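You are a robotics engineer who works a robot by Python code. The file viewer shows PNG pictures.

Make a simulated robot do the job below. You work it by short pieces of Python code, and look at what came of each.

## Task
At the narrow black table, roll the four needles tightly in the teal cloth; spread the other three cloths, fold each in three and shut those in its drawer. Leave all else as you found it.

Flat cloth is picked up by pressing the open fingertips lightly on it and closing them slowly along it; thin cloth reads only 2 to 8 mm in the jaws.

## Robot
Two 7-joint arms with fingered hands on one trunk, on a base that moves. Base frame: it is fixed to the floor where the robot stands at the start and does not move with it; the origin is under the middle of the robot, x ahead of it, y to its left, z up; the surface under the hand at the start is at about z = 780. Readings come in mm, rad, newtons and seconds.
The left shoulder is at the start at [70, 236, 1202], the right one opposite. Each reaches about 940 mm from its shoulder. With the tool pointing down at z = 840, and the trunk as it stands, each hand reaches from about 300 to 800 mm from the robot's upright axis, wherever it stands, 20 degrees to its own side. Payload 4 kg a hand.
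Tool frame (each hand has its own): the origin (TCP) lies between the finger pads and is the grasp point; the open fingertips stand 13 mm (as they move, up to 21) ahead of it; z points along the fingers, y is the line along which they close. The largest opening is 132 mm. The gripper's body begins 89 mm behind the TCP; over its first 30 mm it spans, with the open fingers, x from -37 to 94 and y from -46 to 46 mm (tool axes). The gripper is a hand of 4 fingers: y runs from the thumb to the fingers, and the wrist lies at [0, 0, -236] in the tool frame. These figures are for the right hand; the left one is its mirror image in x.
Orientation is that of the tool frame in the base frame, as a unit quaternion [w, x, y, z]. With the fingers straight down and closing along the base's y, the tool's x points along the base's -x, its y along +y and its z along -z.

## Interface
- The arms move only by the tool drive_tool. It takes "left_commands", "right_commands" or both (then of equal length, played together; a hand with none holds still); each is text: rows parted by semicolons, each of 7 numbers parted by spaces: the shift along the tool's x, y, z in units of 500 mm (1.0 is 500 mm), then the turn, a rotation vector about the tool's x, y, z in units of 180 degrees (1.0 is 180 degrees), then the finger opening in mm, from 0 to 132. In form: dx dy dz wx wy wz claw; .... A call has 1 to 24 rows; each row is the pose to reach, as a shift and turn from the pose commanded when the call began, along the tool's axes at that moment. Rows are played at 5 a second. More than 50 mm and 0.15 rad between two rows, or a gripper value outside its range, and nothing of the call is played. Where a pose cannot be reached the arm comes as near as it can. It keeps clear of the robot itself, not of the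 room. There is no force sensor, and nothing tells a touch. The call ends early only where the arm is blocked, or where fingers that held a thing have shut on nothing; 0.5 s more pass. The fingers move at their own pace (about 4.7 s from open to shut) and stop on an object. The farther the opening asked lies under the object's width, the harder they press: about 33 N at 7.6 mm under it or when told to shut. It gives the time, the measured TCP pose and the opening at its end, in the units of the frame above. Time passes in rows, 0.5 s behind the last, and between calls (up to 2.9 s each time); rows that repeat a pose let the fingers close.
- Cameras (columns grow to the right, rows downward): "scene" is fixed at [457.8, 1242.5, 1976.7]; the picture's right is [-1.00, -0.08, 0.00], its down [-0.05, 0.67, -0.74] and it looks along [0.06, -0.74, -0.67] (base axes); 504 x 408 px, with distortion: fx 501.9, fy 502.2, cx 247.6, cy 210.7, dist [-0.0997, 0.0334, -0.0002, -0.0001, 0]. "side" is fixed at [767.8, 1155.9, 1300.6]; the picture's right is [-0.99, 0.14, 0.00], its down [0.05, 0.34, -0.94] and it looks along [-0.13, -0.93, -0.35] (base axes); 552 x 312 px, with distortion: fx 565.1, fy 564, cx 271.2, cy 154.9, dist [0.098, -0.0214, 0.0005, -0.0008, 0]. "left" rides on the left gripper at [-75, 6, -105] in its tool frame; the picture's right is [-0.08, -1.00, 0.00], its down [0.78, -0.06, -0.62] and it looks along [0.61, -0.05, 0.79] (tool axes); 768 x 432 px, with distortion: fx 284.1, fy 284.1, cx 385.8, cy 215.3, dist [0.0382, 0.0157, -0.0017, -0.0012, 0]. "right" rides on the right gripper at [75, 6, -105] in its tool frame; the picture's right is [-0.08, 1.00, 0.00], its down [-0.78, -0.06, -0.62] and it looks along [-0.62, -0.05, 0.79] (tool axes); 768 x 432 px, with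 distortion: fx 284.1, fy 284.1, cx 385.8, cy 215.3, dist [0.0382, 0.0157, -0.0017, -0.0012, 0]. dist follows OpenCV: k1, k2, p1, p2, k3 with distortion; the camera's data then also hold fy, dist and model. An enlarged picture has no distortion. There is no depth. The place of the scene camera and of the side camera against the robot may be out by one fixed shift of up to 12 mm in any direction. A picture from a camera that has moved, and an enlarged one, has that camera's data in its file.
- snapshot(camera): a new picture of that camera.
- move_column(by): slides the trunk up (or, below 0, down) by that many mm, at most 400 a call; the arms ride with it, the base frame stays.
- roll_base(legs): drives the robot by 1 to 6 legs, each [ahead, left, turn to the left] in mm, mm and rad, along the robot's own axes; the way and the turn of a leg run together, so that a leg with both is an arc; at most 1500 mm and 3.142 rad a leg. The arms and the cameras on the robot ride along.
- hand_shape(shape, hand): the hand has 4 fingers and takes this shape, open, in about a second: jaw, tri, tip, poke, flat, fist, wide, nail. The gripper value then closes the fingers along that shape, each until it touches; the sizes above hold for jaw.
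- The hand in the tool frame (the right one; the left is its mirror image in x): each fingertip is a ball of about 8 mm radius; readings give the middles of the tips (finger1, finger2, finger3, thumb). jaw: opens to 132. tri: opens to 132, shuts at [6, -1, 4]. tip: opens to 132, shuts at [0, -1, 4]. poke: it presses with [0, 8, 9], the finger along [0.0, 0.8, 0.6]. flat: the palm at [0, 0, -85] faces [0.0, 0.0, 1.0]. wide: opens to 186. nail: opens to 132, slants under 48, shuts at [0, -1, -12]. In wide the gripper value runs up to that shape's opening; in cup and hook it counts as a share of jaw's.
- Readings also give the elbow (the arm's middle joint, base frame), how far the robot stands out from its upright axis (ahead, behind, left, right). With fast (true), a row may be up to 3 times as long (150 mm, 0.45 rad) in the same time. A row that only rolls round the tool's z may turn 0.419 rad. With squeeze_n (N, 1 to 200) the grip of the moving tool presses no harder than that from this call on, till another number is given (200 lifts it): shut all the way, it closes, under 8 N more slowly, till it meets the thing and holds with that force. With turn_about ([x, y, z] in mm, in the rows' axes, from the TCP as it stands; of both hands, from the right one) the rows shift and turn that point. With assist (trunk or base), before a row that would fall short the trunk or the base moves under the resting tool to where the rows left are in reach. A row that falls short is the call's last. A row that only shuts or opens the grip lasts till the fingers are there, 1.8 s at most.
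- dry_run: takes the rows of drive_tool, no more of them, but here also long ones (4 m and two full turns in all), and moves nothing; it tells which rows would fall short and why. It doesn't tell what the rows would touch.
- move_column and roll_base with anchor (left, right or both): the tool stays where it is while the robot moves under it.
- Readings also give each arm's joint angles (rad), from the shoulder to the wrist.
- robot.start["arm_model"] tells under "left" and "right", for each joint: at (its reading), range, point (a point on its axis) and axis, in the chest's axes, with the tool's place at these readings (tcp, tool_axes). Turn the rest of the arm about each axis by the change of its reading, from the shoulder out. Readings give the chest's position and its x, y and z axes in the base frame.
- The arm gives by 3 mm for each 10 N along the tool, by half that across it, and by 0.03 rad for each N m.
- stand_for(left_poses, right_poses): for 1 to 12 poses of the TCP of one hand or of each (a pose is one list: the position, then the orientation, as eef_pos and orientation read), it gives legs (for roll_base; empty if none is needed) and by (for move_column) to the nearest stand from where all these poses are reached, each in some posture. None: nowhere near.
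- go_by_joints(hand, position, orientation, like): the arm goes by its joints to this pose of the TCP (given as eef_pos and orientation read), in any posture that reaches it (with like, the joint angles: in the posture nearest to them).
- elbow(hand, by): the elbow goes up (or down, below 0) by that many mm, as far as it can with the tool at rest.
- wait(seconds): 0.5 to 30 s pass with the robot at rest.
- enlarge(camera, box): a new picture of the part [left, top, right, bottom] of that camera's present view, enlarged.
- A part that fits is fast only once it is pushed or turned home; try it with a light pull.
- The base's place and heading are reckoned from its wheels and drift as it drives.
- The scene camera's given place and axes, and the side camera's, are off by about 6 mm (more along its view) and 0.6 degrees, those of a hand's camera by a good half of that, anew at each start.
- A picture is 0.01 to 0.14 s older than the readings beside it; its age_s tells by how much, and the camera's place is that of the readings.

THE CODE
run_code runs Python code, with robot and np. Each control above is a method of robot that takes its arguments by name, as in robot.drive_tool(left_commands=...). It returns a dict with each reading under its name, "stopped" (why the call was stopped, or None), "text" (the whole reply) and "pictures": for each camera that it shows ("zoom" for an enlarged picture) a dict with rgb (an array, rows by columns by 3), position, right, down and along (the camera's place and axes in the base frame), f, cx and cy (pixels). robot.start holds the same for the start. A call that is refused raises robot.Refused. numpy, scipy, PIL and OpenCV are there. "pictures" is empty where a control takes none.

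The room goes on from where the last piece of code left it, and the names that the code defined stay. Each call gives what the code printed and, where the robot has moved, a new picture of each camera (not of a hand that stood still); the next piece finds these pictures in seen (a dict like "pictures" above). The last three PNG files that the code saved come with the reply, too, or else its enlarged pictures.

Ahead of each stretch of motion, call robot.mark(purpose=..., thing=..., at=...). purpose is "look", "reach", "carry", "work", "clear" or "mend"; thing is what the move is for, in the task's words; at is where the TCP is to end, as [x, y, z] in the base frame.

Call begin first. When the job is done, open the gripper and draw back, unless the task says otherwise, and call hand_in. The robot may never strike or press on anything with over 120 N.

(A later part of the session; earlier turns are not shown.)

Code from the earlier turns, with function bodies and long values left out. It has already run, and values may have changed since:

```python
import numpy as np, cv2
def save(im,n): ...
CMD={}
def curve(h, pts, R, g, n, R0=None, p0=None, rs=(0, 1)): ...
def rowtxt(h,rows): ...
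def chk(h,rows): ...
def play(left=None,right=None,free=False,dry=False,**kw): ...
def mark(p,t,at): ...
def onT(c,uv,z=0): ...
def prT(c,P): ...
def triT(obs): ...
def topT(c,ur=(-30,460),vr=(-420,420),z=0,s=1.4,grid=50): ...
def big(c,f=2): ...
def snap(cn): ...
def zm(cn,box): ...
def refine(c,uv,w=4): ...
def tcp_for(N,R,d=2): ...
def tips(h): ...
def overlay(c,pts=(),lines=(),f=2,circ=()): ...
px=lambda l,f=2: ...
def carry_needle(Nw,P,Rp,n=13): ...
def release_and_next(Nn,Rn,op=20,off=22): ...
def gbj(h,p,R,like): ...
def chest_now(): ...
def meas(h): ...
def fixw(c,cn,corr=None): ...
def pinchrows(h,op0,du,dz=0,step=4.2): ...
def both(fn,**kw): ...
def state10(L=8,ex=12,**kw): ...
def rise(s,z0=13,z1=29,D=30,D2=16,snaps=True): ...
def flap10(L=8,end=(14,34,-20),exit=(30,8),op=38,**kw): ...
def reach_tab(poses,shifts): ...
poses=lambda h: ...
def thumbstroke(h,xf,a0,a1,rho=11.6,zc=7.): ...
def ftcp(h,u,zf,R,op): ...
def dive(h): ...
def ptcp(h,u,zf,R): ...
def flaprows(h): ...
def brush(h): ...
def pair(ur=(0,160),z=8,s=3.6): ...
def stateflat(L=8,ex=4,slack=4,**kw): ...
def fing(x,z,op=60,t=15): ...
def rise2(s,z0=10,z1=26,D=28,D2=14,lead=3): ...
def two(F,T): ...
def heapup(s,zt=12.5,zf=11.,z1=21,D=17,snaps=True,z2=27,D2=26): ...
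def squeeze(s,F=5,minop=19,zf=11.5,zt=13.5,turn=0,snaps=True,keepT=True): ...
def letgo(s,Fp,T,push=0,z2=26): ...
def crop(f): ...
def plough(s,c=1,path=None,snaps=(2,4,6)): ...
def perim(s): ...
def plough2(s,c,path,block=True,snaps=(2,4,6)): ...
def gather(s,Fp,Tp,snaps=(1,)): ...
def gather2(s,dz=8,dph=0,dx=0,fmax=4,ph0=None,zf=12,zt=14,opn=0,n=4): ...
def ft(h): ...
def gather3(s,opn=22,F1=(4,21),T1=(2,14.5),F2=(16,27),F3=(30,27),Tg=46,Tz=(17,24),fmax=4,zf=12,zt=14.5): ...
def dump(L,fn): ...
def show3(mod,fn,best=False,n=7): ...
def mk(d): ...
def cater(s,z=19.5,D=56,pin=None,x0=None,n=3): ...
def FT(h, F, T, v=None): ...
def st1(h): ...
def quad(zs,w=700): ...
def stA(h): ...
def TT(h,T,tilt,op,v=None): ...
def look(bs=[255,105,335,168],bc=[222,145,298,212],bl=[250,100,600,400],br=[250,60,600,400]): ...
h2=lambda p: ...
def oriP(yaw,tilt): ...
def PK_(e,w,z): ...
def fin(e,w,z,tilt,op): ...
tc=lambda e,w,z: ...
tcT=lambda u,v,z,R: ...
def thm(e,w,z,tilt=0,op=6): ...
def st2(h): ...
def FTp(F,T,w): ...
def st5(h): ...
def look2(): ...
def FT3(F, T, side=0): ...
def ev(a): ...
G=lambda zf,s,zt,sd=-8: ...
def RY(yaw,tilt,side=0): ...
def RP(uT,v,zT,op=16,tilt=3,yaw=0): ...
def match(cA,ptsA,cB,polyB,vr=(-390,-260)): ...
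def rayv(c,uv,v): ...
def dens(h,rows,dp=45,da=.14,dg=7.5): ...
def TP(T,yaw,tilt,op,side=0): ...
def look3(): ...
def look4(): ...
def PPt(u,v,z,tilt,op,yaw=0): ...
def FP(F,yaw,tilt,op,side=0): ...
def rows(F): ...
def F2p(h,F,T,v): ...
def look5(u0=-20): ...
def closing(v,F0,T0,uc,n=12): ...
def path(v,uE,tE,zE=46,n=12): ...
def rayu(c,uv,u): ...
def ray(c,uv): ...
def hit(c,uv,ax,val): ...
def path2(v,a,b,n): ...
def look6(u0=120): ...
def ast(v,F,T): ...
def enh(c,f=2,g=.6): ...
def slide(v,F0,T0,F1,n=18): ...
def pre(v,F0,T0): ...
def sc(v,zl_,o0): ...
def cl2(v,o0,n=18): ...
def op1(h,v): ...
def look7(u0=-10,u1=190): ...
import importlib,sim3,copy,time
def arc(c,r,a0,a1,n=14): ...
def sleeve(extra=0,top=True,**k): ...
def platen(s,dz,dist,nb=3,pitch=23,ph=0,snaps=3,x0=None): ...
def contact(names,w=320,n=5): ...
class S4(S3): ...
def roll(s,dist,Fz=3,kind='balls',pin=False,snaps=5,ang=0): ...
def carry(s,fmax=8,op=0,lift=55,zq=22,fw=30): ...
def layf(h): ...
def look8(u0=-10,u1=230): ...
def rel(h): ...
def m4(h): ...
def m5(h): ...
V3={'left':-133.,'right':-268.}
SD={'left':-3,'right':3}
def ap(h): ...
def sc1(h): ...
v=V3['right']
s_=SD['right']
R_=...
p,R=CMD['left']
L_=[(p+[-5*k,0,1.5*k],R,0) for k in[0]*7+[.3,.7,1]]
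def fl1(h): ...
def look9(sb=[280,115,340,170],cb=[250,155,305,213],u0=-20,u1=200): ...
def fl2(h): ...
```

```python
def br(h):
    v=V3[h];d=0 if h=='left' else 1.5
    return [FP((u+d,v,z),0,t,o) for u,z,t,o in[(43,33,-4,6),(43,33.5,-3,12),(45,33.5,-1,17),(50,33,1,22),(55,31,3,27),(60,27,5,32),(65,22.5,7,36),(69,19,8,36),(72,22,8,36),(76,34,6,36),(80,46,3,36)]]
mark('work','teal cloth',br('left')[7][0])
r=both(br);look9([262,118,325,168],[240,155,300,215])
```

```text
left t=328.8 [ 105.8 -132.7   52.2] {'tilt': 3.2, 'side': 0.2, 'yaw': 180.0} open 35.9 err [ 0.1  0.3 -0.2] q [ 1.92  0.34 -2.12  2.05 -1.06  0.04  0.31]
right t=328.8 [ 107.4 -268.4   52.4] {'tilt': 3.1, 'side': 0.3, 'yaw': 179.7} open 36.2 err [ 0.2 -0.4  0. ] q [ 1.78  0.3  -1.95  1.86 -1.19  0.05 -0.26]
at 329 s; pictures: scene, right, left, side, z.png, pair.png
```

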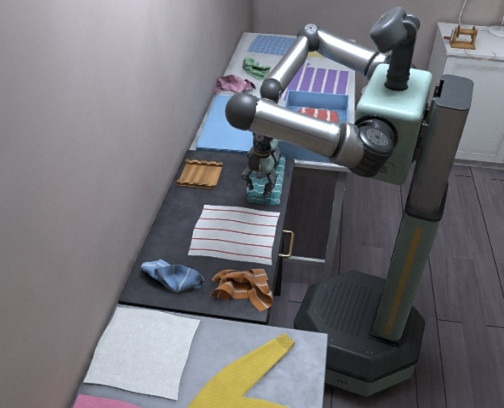

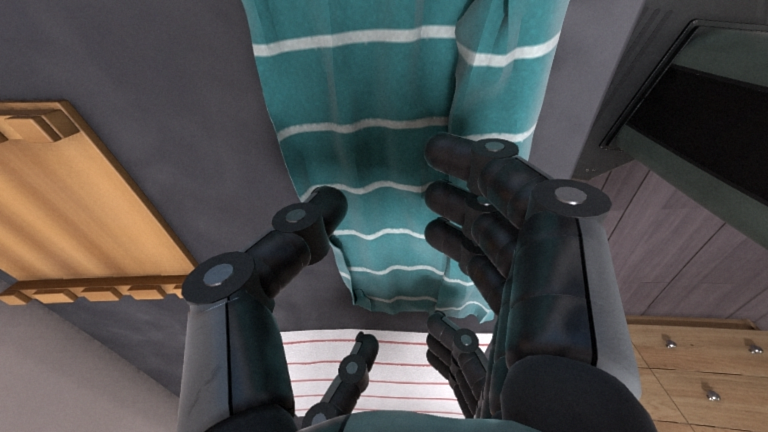

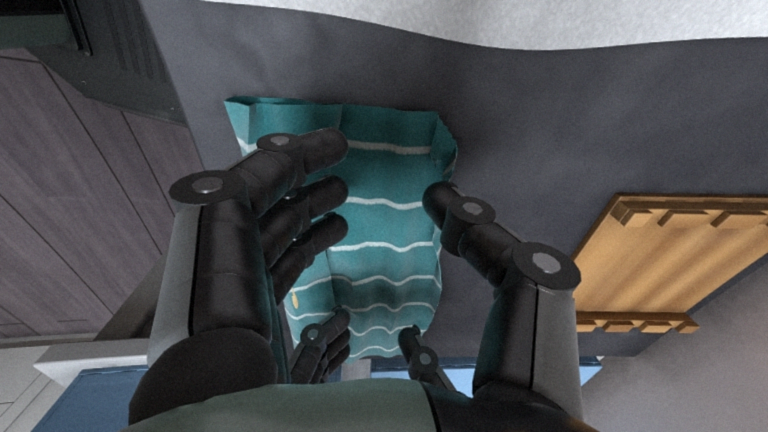

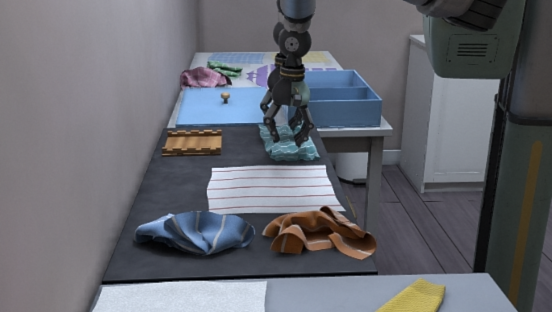

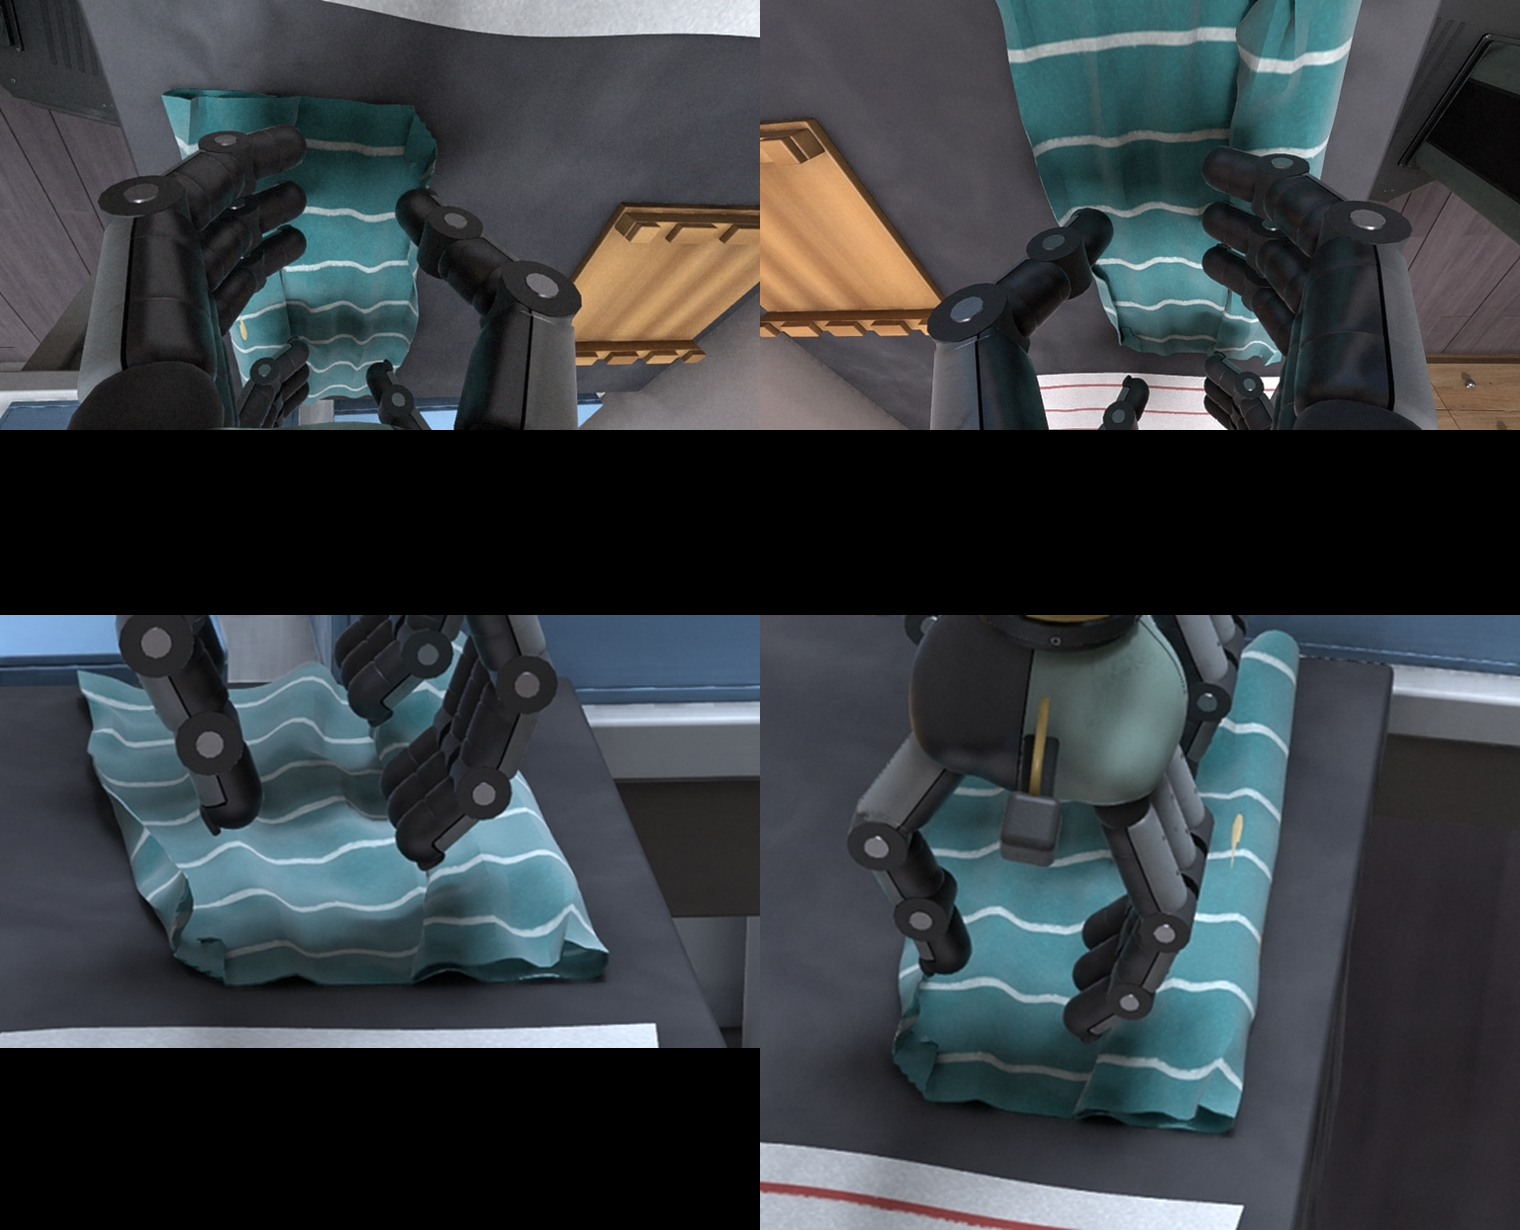

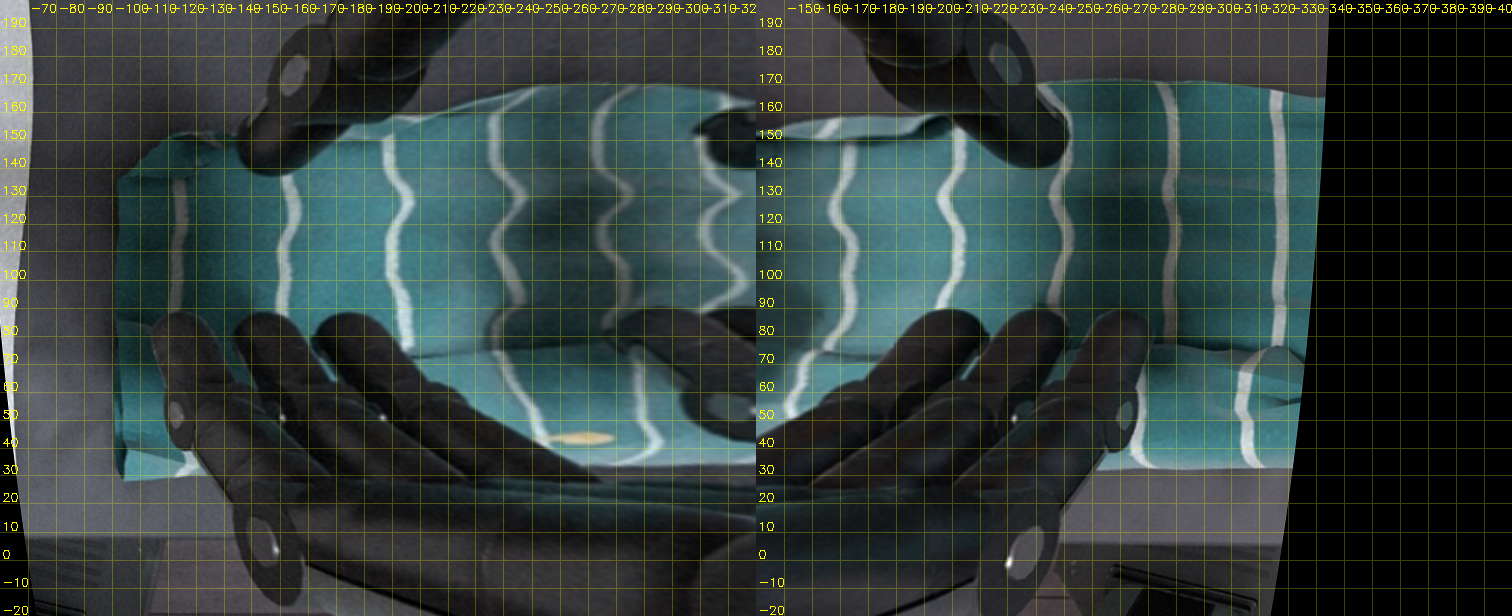

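```python
src3=r'''
import os
os.environ['OMP_NUM_THREADS']='1';os.environ['OPENBLAS_NUM_THREADS']='1'
import numpy as np,copy,pickle
from sim3 import S3,resample,sheet
from st3 import arc
class S5(S3):
    def caps(s,h):
        x,z,a,k=h[:4];a=np.radians(a);p=np.array([x,z]);d=np.array([np.sin(a),np.cos(a)]);b=k*np.array([np.cos(a),-np.sin(a)])
        return [(p,p+55*d,8.8),(p+6.5*b-7.5*d,p+8.5*b+4*d,.8)]
def par(rs):
    U=rs.uniform;return dict(L=U(10,17),t=U(1.3,2.2),mcc=U(.4,.9),mcn=U(.3,.8),mnn=U(.2,.6),mf=U(.8,1.3),mt=U(.2,.5),ky=U(.05,.15),wn=.1)
def build(P,nd,k,pre=0,LEN=222):
    X=resample(P,4.5,LEN);s=S5(X,nd,**k);s.r=5.;e=np.diff(X,axis=0);s.l0=np.hypot(*e.T).mean()
    an=np.unwrap(np.arctan2(e[:,1],e[:,0]));s.th0[:pre]=np.diff(an)[:pre]
    s.rest(60);return s
def heap(rs,kind='bot',ex=None):
    k=par(rs);t=k['t'];z=5+t+.1;r=5+t/2+.2;nd=[(0,z),(10.2,z),(20.4,z),(5.1,z+8.75)];H=z+8.75;ex=rs.uniform(0,4) if ex is None else ex
    inner=[(30+ex,1.6*t),(26.5+ex*.6,z+4),*arc((5.1,H),r,55,150,6),*arc((0,z),r,150,270,8)]
    if kind=='bot': return build(inner+[(300,t/2)],nd,k,3)
    P=[(26.3,z-1),(25,z+4)]+inner[2:]+[*arc((21+ex,z),r+t/2,-80,0,5),(28+ex+t/2,z+3),*arc((5.1,H),r+t+.3,50,150,6),(-r-t-1,z+3),(-r-t-7,t/2),(-250,t/2)]
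    return build(P,nd,k,0)
def hand(F,T,add=0):
    F=np.array(F,float);T=np.array(T,float);d=T-F;D=np.hypot(*d);u=d/D;ps=np.degrees(np.arctan2(u[1],u[0]));op=D-18+add
    F=F-u*add/2;T=T+u*add/2
    return {'F':np.r_[F,-(56-.42*op)-ps,-1],'T':np.r_[T,(38-.39*op)-ps,1]}
def low(h,z):
    dz=max(0,*[z-min(p[1]-r for p,q,r in S5.caps(None,v)) for v in h.values()])
    return {k:v+[0,dz,0,0] for k,v in h.items()}
def drive(s,A,B,fmax,st=.7,zmin=.2):
    A=np.array(A,float);B=np.array(B,float);n=int(max(6,np.abs(B-A).max()/st))
    for i in range(1,n+1):
        q=A+(B-A)*i/n;f=min(s.F.get('F',0),s.F.get('T',0));D=np.hypot(*(q[2:]-q[:2]))
        s.D=max(D,19.5,s.D-np.clip((fmax-f)*.15,-.4,1.4))
        s.step(low(hand(q[:2],q[2:],s.D-D),zmin))
def stroke(s,K,fmax=4,snap=False,off=(0,0)):
    b=s.n[:,0].min();K=np.array(K,float)+[b+off[0],off[1],b+off[0],off[1]];s.Fm=0
    s.D=np.hypot(*(K[0,2:]-K[0,:2]));top=K[0]+[0,14,0,14];s.h=hand(top[:2],top[2:]);drive(s,top,K[0],fmax,1.2)
    Fm=0
    for A,B in zip(K[:-1],K[1:]):
        drive(s,A,B,fmax);Fm=max(Fm,s.Fm)
        if snap:s.snap()
    drive(s,K[-1],K[-1]+[0,16,5,16],fmax,1.2);s.drop();s.rest(20)
    if snap:s.snap('free %.0f'%(s.box()[1]-s.box()[0]))
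    return Fm
'''
open('st5.py','w').write(src3)
import st5;importlib.reload(st5)
def carry5(s,fmax=6,op=0,zq=14,fw=20,tl=-25):
    a,b,h=s.box();c=(s.n[:,0].min()+s.n[:,0].max())/2;d=(19.5+op)/2
    K=[(c-30,25,c+32,26),(c-30,11,c+32,11),(c-20,11.5,c+20,11.5),(c-d,zq,c+d,zq),(c-d,zq,c+d,zq)]
    s.D=62;s.h=st5.hand(K[0][:2],K[0][2:])
    for i,(A,B) in enumerate(zip(K[:-1],K[1:])):
        st5.drive(s,A,B,fmax,st=.5)
        if i in(1,3):s.snap()
    P=lambda x,z,t=0:(c+x-d*np.cos(np.radians(t)),z-d*np.sin(np.radians(t)),c+x+d*np.cos(np.radians(t)),z+d*np.sin(np.radians(t)))
    W=[K[-1],P(15,zq+42),P(-20,zq+30),P(-60,zq+8),P(-60+fw*.3,zq+8,tl)]
    for A,B in zip(W[:-1],W[1:]): st5.drive(s,A,B,fmax,st=1.0);s.snap()
    A=np.array(W[-1]);st5.drive(s,A,A+[-16,8,24,-4],fmax);s.drop();s.rest(40);s.snap('free %.0f'%(s.box()[1]-s.box()[0]))
t0=time.time();rows_=[]
for seed in range(7):
    s=st5.heap(np.random.RandomState(seed),'top');carry5(s,op=0 if seed<4 else 18);rows_.append(s.frames)
save(sim3.sheet(rows_),'sim.png');print(time.time()-t0)
```

```text
7.222370624542236
at 329 s; pictures: sim.png
```

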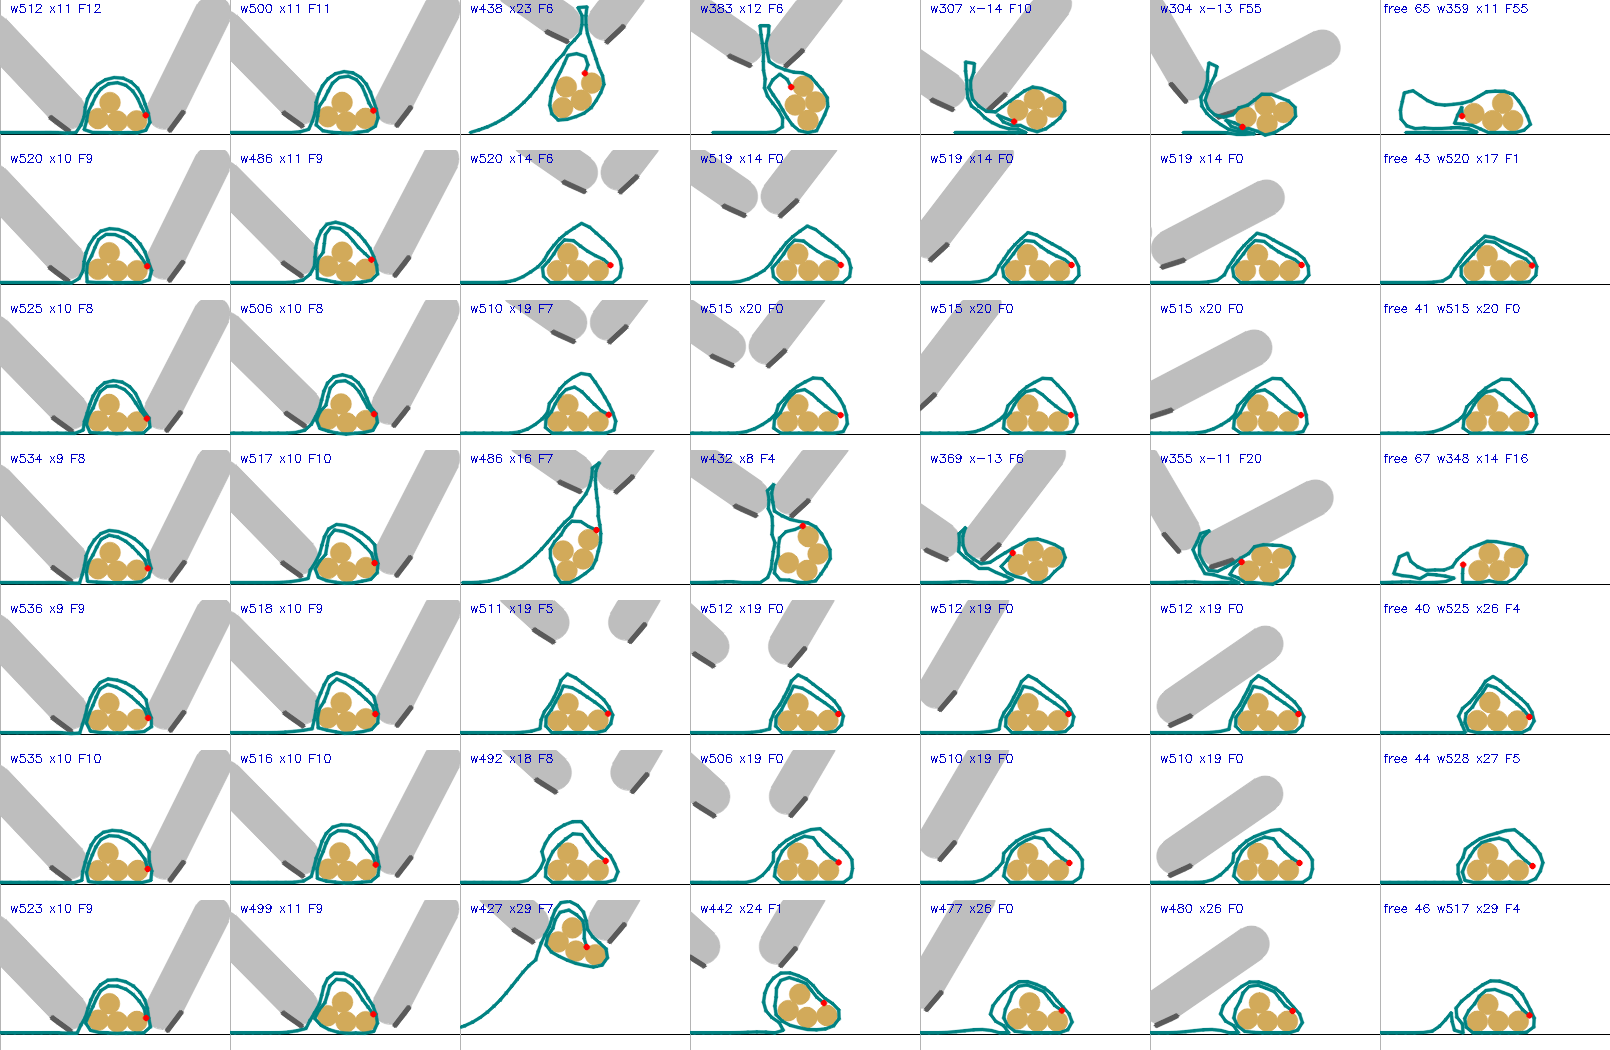

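```python
src4=r'''
import sys
from st5 import *
def clipK(p):
    K=np.reshape(p,(-1,4)).copy();K[:,1]=np.maximum(K[:,1],10);K[:,3]=np.maximum(K[:,3],9.5)
    for q in K:
        d=q[2:]-q[:2];D=np.hypot(*d);a=np.clip(np.arctan2(d[1],max(d[0],1)),np.radians(-36),np.radians(28));D=np.clip(D,19.5,125)
        q[:2]=q[2:]-D*np.array([np.cos(a),np.sin(a)])
    return K
def perim(s):
    j=np.arange(12,s.N);j=j[s.x[j,1]<s.t*1.2+1.5];j=j[j>=12]
    if not len(j):return 200
    d=np.hypot(*(s.x[j]-s.x[0]).T);k=j[d.argmin()];return k*s.l0+(s.x[0,0]-s.x[k,0])
def turn(s):
    e=np.diff(s.x,axis=0);an=np.unwrap(np.arctan2(e[:,1],e[:,0]));return np.degrees(an[-3:].mean()-an[:2].mean())
def tail(s): return np.hypot(*np.diff(s.x,axis=0).T)[(s.x[1:,0]>s.n[:,0].mean())&(np.arange(s.N-1)>np.argmin(s.x[:,0]+np.where(np.arange(s.N)<8,999,0))) &(s.x[1:,1]<14)].sum() if 0 else s.x[-1,0]-s.n[:,0].mean()
def score(s,Fm):
    w=s.wind();a,b,h=s.box();wd=s.n[:,0].max()-s.n[:,0].min()
    return .5*(w.mean()-360)+.25*(w.min()-360)+.25*np.clip(turn(s)-200,-150,400)-2.5*max(b-a-42,0)-2*max(wd-22,0)-2*max(Fm-14,0)-1.0*(tail(s)-120)
def ev(a):
    p,seed=a;K=clipK(p);sc=[]
    for j in range(3):
        rs=np.random.RandomState(seed*7+j);s=copy.deepcopy(S0[(seed*3+j)%len(S0)]);y=[]
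        try:
            for i in range(2):
                Fm=stroke(s,K,5,off=rs.uniform(-1,1,2)*[2,.7]);y.append(score(s,Fm))
                if y[-1]<-30: y.append(y[-1]);break
        except Exception: y=[-200,-200]
        sc.append(.6*y[0]+.4*y[1])
    return .7*np.mean(sc)+.3*np.min(sc)
S0=[heap(np.random.RandomState(100+i),'bot') for i in range(12)]
if __name__=='__main__':
    k=int(sys.argv[1])
    m=np.array([[-24,11,48,10, -13,11,36,10, -6,22,35,10, 10,29,36,10, 22,29,54,12, 42,25,72,12, 58,22,85,14],
                [-24,14,78,9.5, -12,16,78,9.5, -4,25,78,9.5, 10,28,78,9.5, 26,27,78,9.5, 42,24,80,9.5, 54,20,82,9.5]][k],float)
    sd=np.array([2,1.5,5,.5]+[3,2,3,.8]+[3,3,3,.8]+[4,2.5,4,1]+[5,2.5,6,1.5]+[6,2.5,7,2]+[7,2.5,8,2.])
    rs=np.random.RandomState(k);log=[]
    for g in range(45):
        X=m+sd*rs.randn(24,len(m));X[0]=m;y=np.array([ev((x,g)) for x in X]);i=np.argsort(-y)[:6];w=np.log(6.5/np.arange(1,7));w/=w.sum()
        sd=.88*sd+.12*np.sqrt(w@(X[i]-m)**2)*1.05;m=w@X[i];log.append((m.copy(),X[i[0]],y[i[0]],y[0],y.mean()));pickle.dump(log,open(f'log5_{k}.pk','wb'))
'''
open('opt5.py','w').write(src4)
import subprocess,sys,pickle
PR=[subprocess.Popen([sys.executable,'opt5.py',str(k)],stdout=open(f'o5{k}.txt','w'),stderr=subprocess.STDOUT) for k in(0,1)]
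time.sleep(200)
for k in(0,1):
    print(open(f'o5{k}.txt').read()[-500:])
    try: print([tuple(np.round(x[2:],0)) for x in pickle.load(open(f'log5_{k}.pk','rb'))])
    except Exception as e: print(e)
```

```text
[(np.float64(62.0), np.float64(31.0), np.float64(22.0))]

[(np.float64(68.0), np.float64(63.0), np.float64(15.0)), (np.float64(104.0), np.float64(77.0), np.float64(56.0))]
at 329 s; pictures: none, as the robot has not moved
```

```python
time.sleep(280)
def prog(n='log5'):
    for k in(0,1):
        try: print(k,[tuple(int(a) for a in x[2:]) for x in pickle.load(open(f'{n}_{k}.pk','rb'))])
        except Exception as e: print(e)
prog()
```

```text
0 [(62, 30, 21), (119, 112, 64), (137, 127, 76), (121, 60, 63)]
1 [(68, 62, 15), (104, 77, 56), (99, 56, 47), (105, 84, 50), (111, 78, 59)]
at 329 s; pictures: none, as the robot has not moved
```

```python
time.sleep(280);prog()
```

```text
0 [(62, 30, 21), (119, 112, 64), (137, 127, 76), (121, 60, 63), (122, 122, 71), (165, 127, 91)]
1 [(68, 62, 15), (104, 77, 56), (99, 56, 47), (105, 84, 50), (111, 78, 59), (189, 107, 92), (186, 186, 86), (200, 173, 100)]
at 329 s; pictures: none, as the robot has not moved
```

```python
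time.sleep(270);prog()
import opt5
def showk(k,seeds=(0,1,2),n=2,log='log5',mod=None):
    mod=mod or opt5
    m=pickle.load(open(f'{log}_{k}.pk','rb'))[-1][0];K=mod.clipK(m);print(K.round(1));rows_=[]
    for sd_ in seeds:
        s=copy.deepcopy(mod.S0[sd_]);s.frames=[]
        for i in range(n): st5.stroke(s,K,5,snap=True)
        rows_.append(s.frames)
    return rows_
save(sim3.sheet(showk(0,(0,1))+showk(1,(0,1))),'sim.png')
```

```text
0 [(62, 30, 21), (119, 112, 64), (137, 127, 76), (121, 60, 63), (122, 122, 71), (165, 127, 91), (177, 177, 109), (165, 134, 93)]
1 [(68, 62, 15), (104, 77, 56), (99, 56, 47), (105, 84, 50), (111, 78, 59), (189, 107, 92), (186, 186, 86), (200, 173, 100), (124, 102, 83), (211, 211, 149)]
[[-22.2  11.9  77.5  10.7]
 [-14.3  12.3  36.4   9.5]
 [ -6.9  25.5  35.1   9.5]
 [ 10.3  26.7  32.9  10.4]
 [ 22.7  27.3  38.5  15.9]
 [ 42.7  26.6  83.4  17.6]
 [ 63.6  27.2 104.   14.8]]
[[-24.   16.3  91.1  10.2]
 [-10.7  13.6  75.5  10.3]
 [ -2.   20.1  77.    9.5]
 [ -0.4  20.2  72.6   9.5]
 [ 34.6  24.6  84.4  13. ]
 [ 38.3  20.   75.7   9.6]
 [ 79.5  19.   96.5   9.5]]
at 329 s; pictures: sim.png
```

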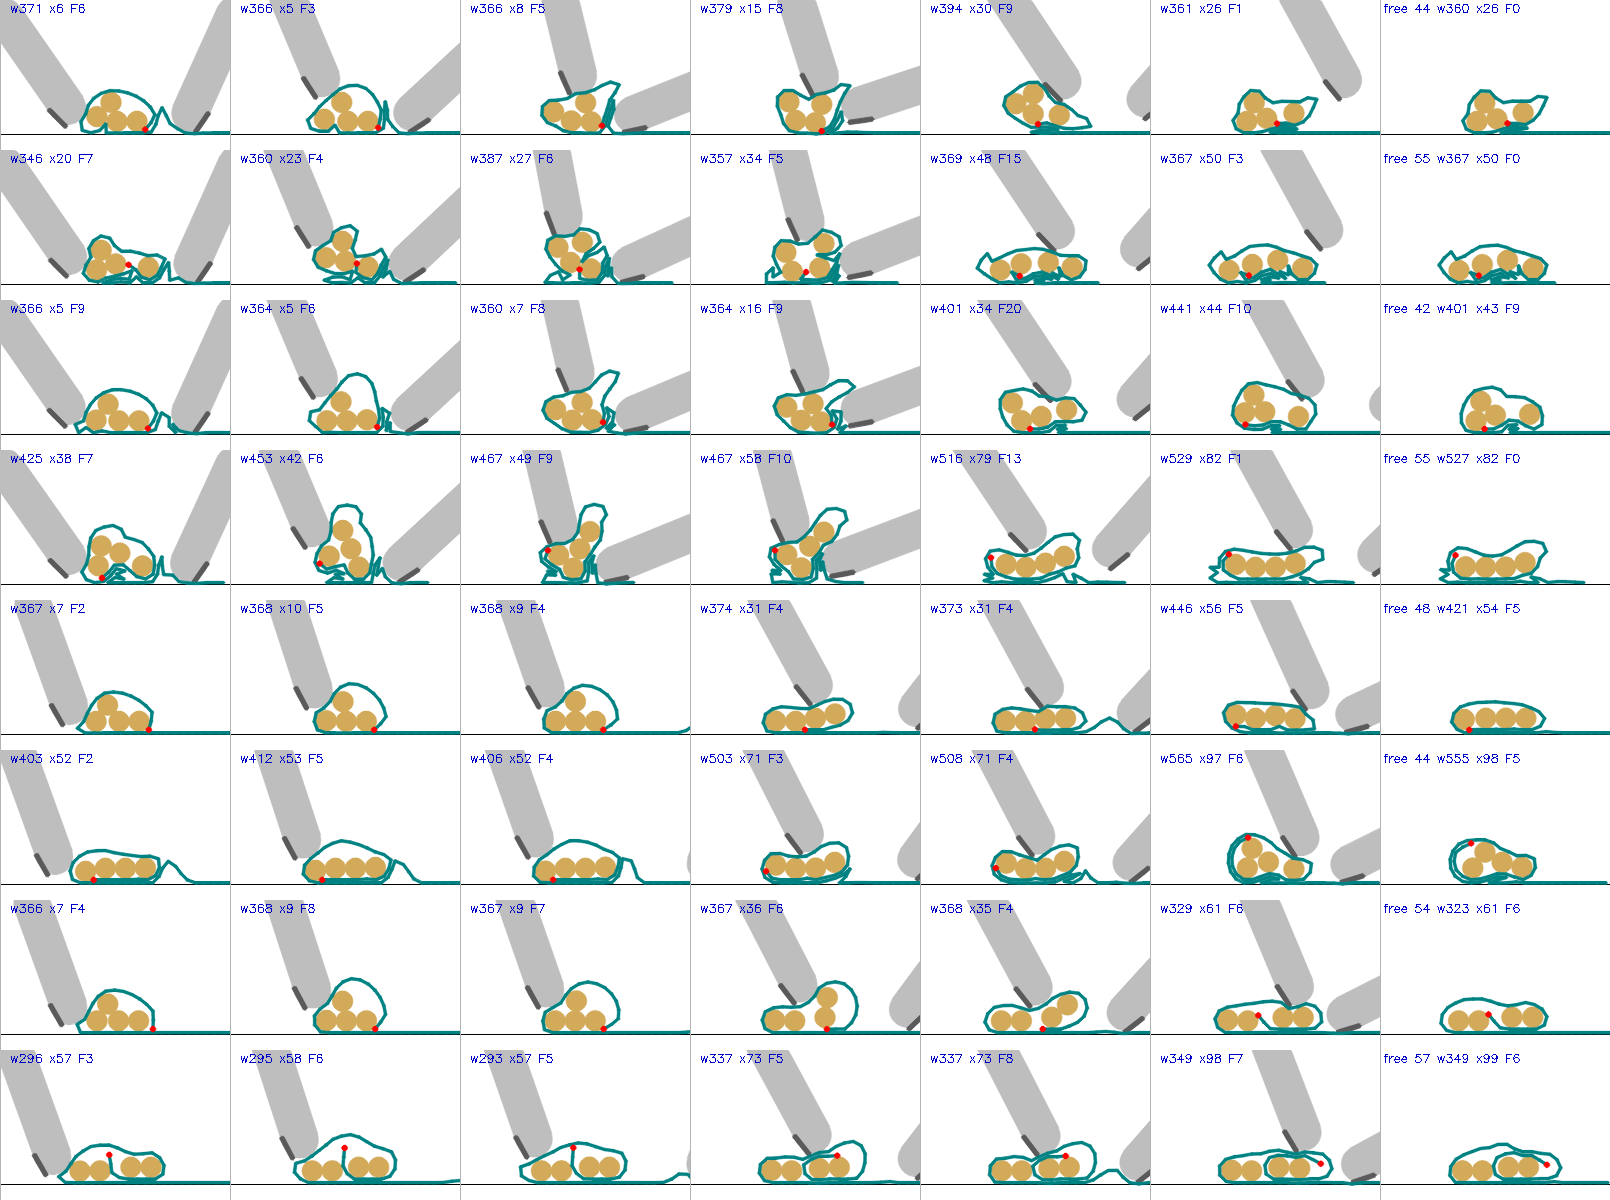

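```python
for p_ in PR: p_.kill()
def xsec(c,v,ur=(10,190),zr=(-8,40),s=4):
    U,Zz=np.meshgrid(np.arange(ur[0],ur[1],1/s),np.arange(zr[1],zr[0],-1/s))
    q=prT(c,np.c_[U.ravel(),np.full(U.size,v),Zz.ravel()]).reshape(*U.shape,2).astype(np.float32)
    im=cv2.remap(np.ascontiguousarray(c['rgb']),q[...,0],q[...,1],cv2.INTER_CUBIC);im=(255*(im/255.)**.7).astype(np.uint8).copy()
    for u in range(int(np.ceil(ur[0]/10)*10),int(ur[1]),10):
        x=int((u-ur[0])*s);cv2.line(im,(x,0),(x,im.shape[0]),(150,150,0),1) if u%50==0 else cv2.line(im,(x,im.shape[0]-8),(x,im.shape[0]),(255,255,0),1)
        if u%20==0:cv2.putText(im,str(u),(x-8,im.shape[0]-10),0,.35,(255,255,0),1)
    for z in range(0,zr[1],10): y=int((zr[1]-z)*s);cv2.line(im,(0,y),(im.shape[1],y),(255,0,0) if z==0 else (120,120,0),1)
    cv2.putText(im,f'v{v}',(2,12),0,.45,(255,255,255),1);return im
A=zm('side',[262,118,325,168]);B=zm('scene',[245,155,295,212]);Cl=zm('left',[250,80,480,380]);Cr=zm('right',[230,0,580,330])
sv=[-126,-165,-204,-243,-282,-321,-360]
save(np.vstack([np.hstack([xsec(B,v),xsec(Cl if v<-215 else Cr,v)]) for v in sv]),'a.png')
save(quad([Cl,Cr,A,B],760),'z.png')
```

```text
at 329 s; pictures: a.png, z.png
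```

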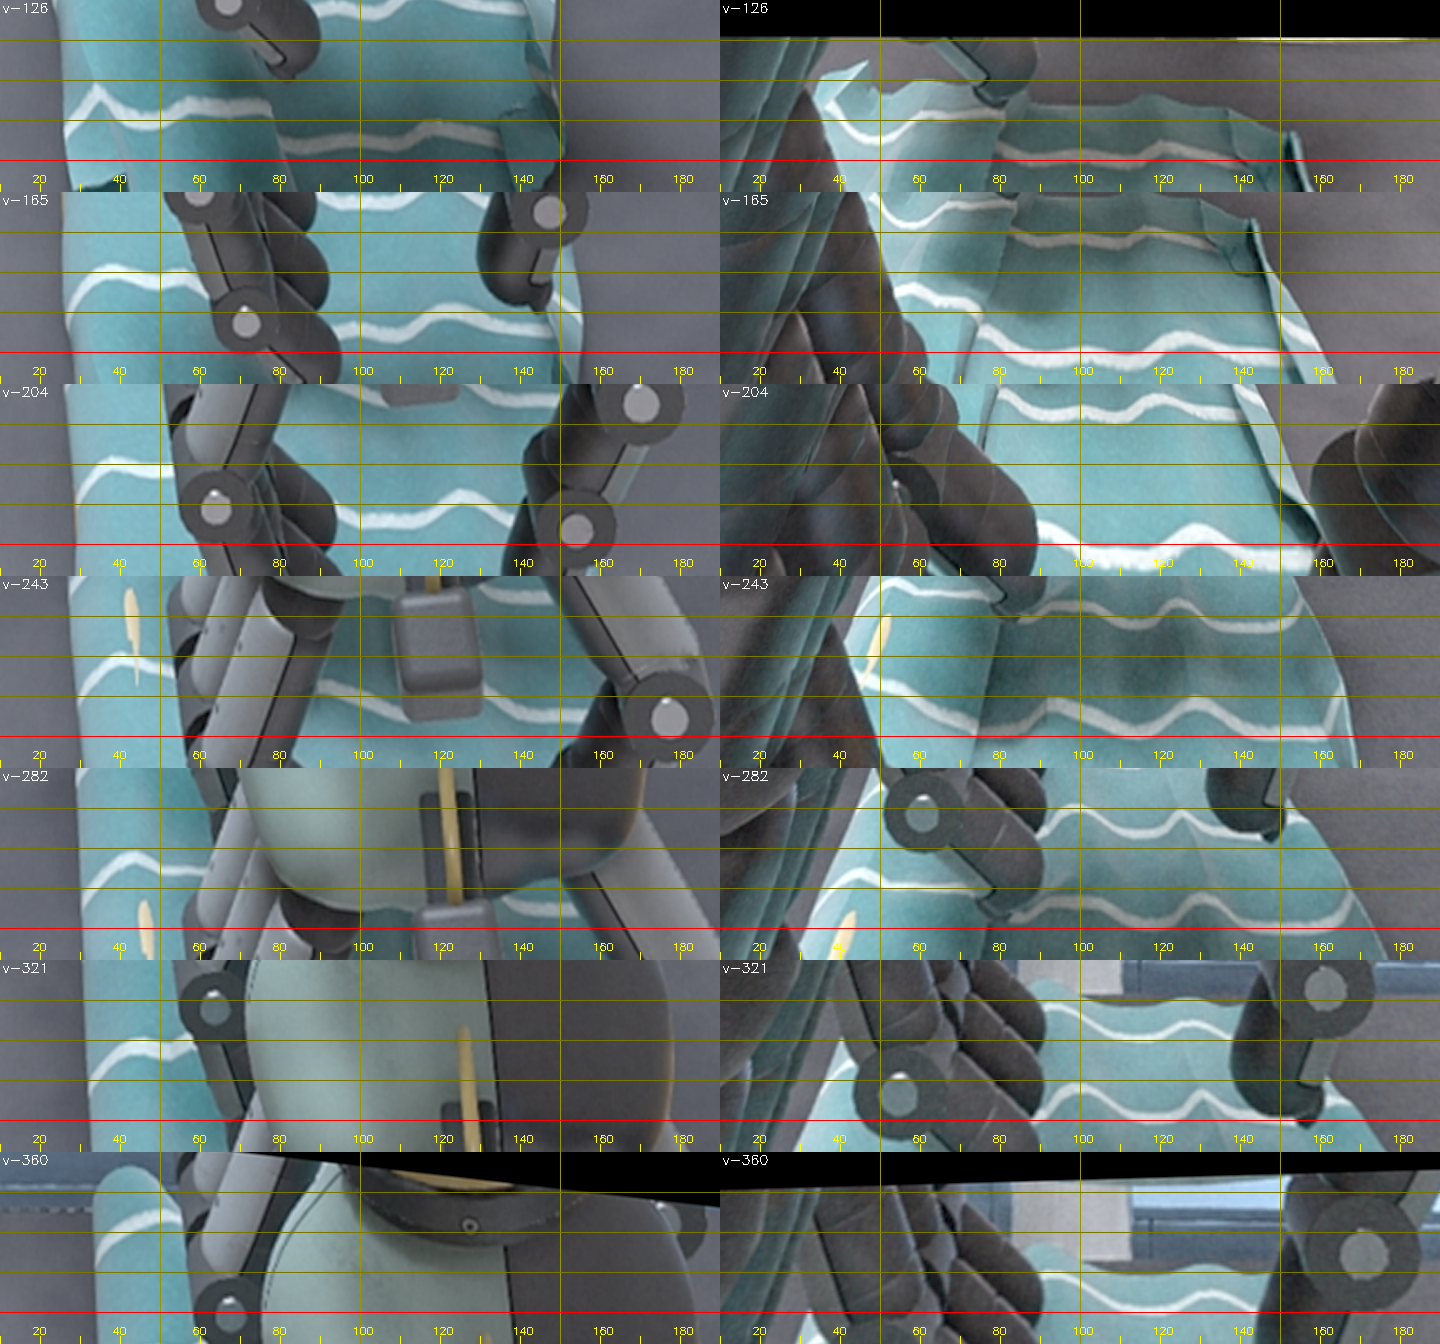

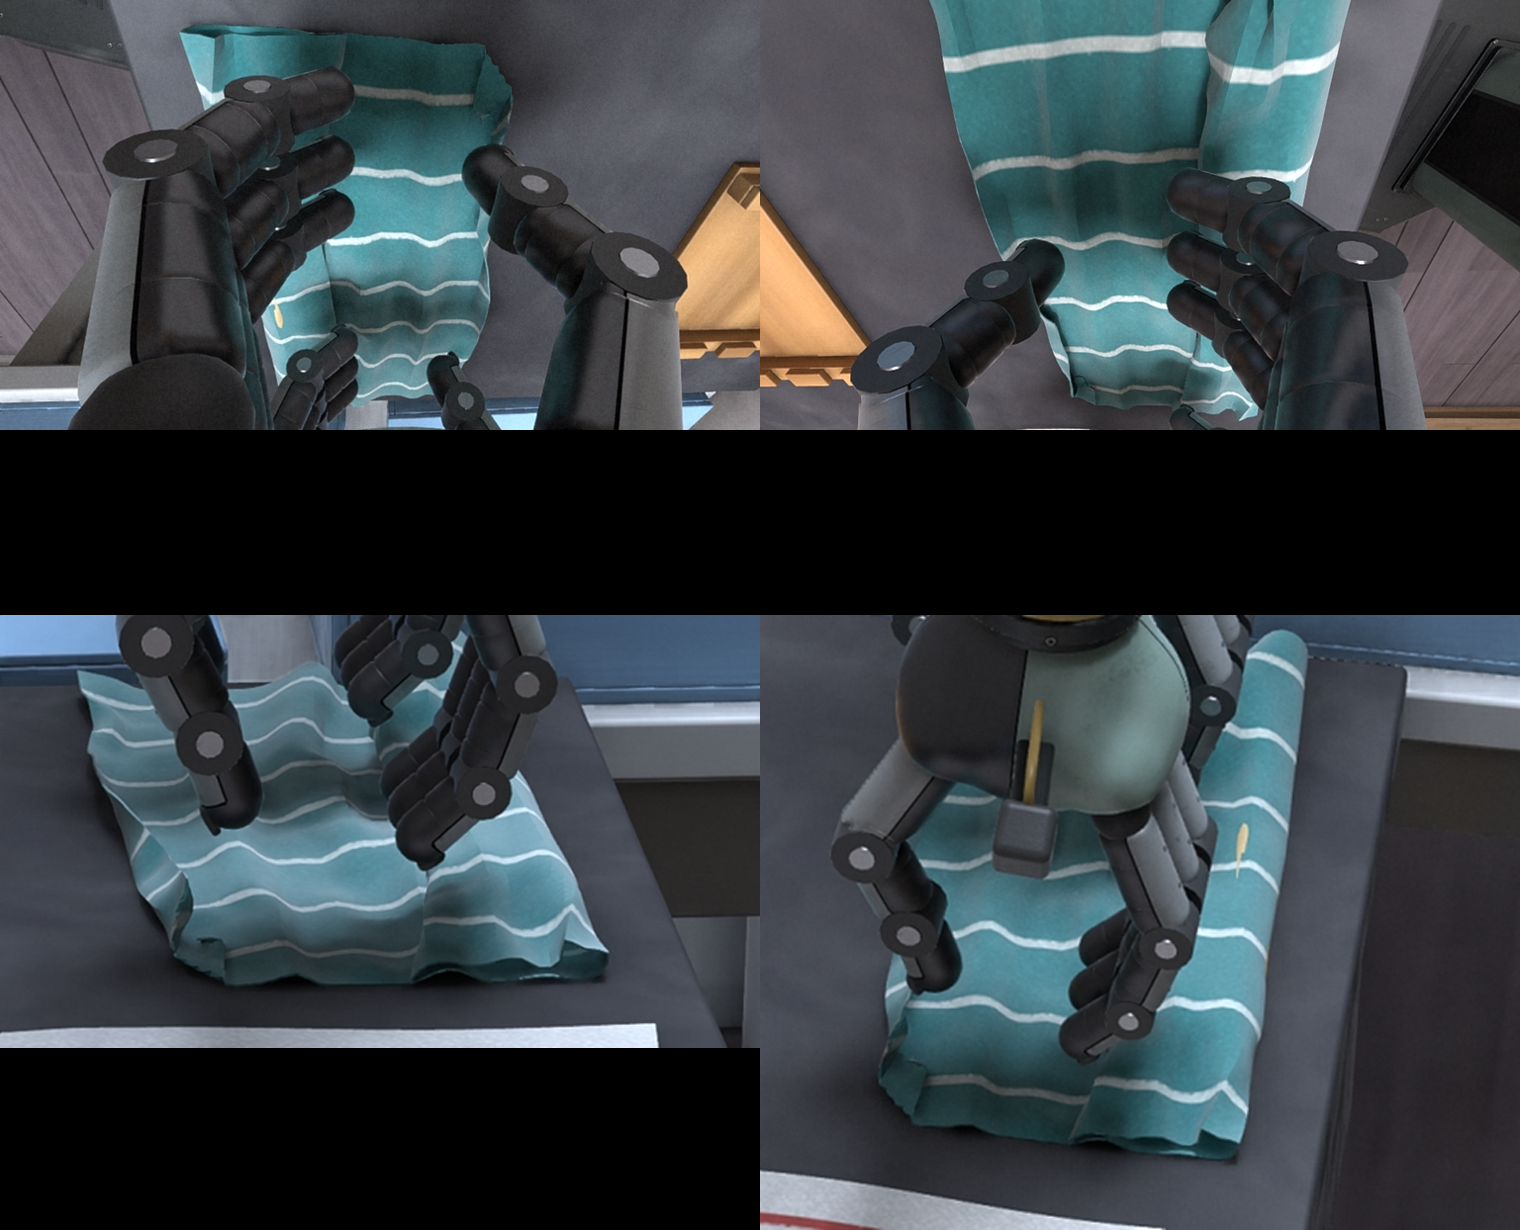

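```python
V4={'left':-166.,'right':-302.}
def ap2(h):
    Rf=RY(0,0);rows=curve(h,[tcT(130,(V4[h]+V3[h])/2,48,Rf),tcT(153,V4[h],40,Rf)],Rf,56,5)
    return [(p,R,min(56,36+5.5*(i+1))) for i,(p,R,g) in enumerate(rows)]
mark('reach','teal cloth',ap2('left')[-1][0])
r=both(ap2)
A=zm('side',[240,118,320,168]);B=zm('scene',[225,155,295,212]);Cl=zm('left',[200,0,500,380]);Cr=zm('right',[280,0,580,380])
save(quad([Cl,Cr,A,B],760),'z.png')
save(np.vstack([np.hstack([xsec(A,v,(20,200)),xsec(Cl if v<-250 else Cr,v+3,(20,200))]) for v in sv]),'a.png')
save(np.hstack([topT(snap('left'),(10,210),(-330,-60),3,2.8,10),topT(snap('right'),(10,210),(-410,-140),3,2.8,10)]),'pair.png')
```

```text
left t=330.4 [ 151.5 -165.3   45.1] {'tilt': 0.2, 'side': -0.2, 'yaw': 179.9} open 55.1 err [-0.5  0.7  0.1] q [ 1.89  0.26 -2.14  1.8  -1.04  0.19  0.16]
right t=330.4 [ 151.6 -302.6   45. ] {'tilt': 0.2, 'side': 0.1, 'yaw': 179.7} open 55.4 err [-0.4 -0.6  0. ] q [ 1.77  0.3  -1.99  1.65 -1.19  0.16 -0.46]
at 330 s; pictures: scene, right, left, side, z.png, a.png, pair.png
```

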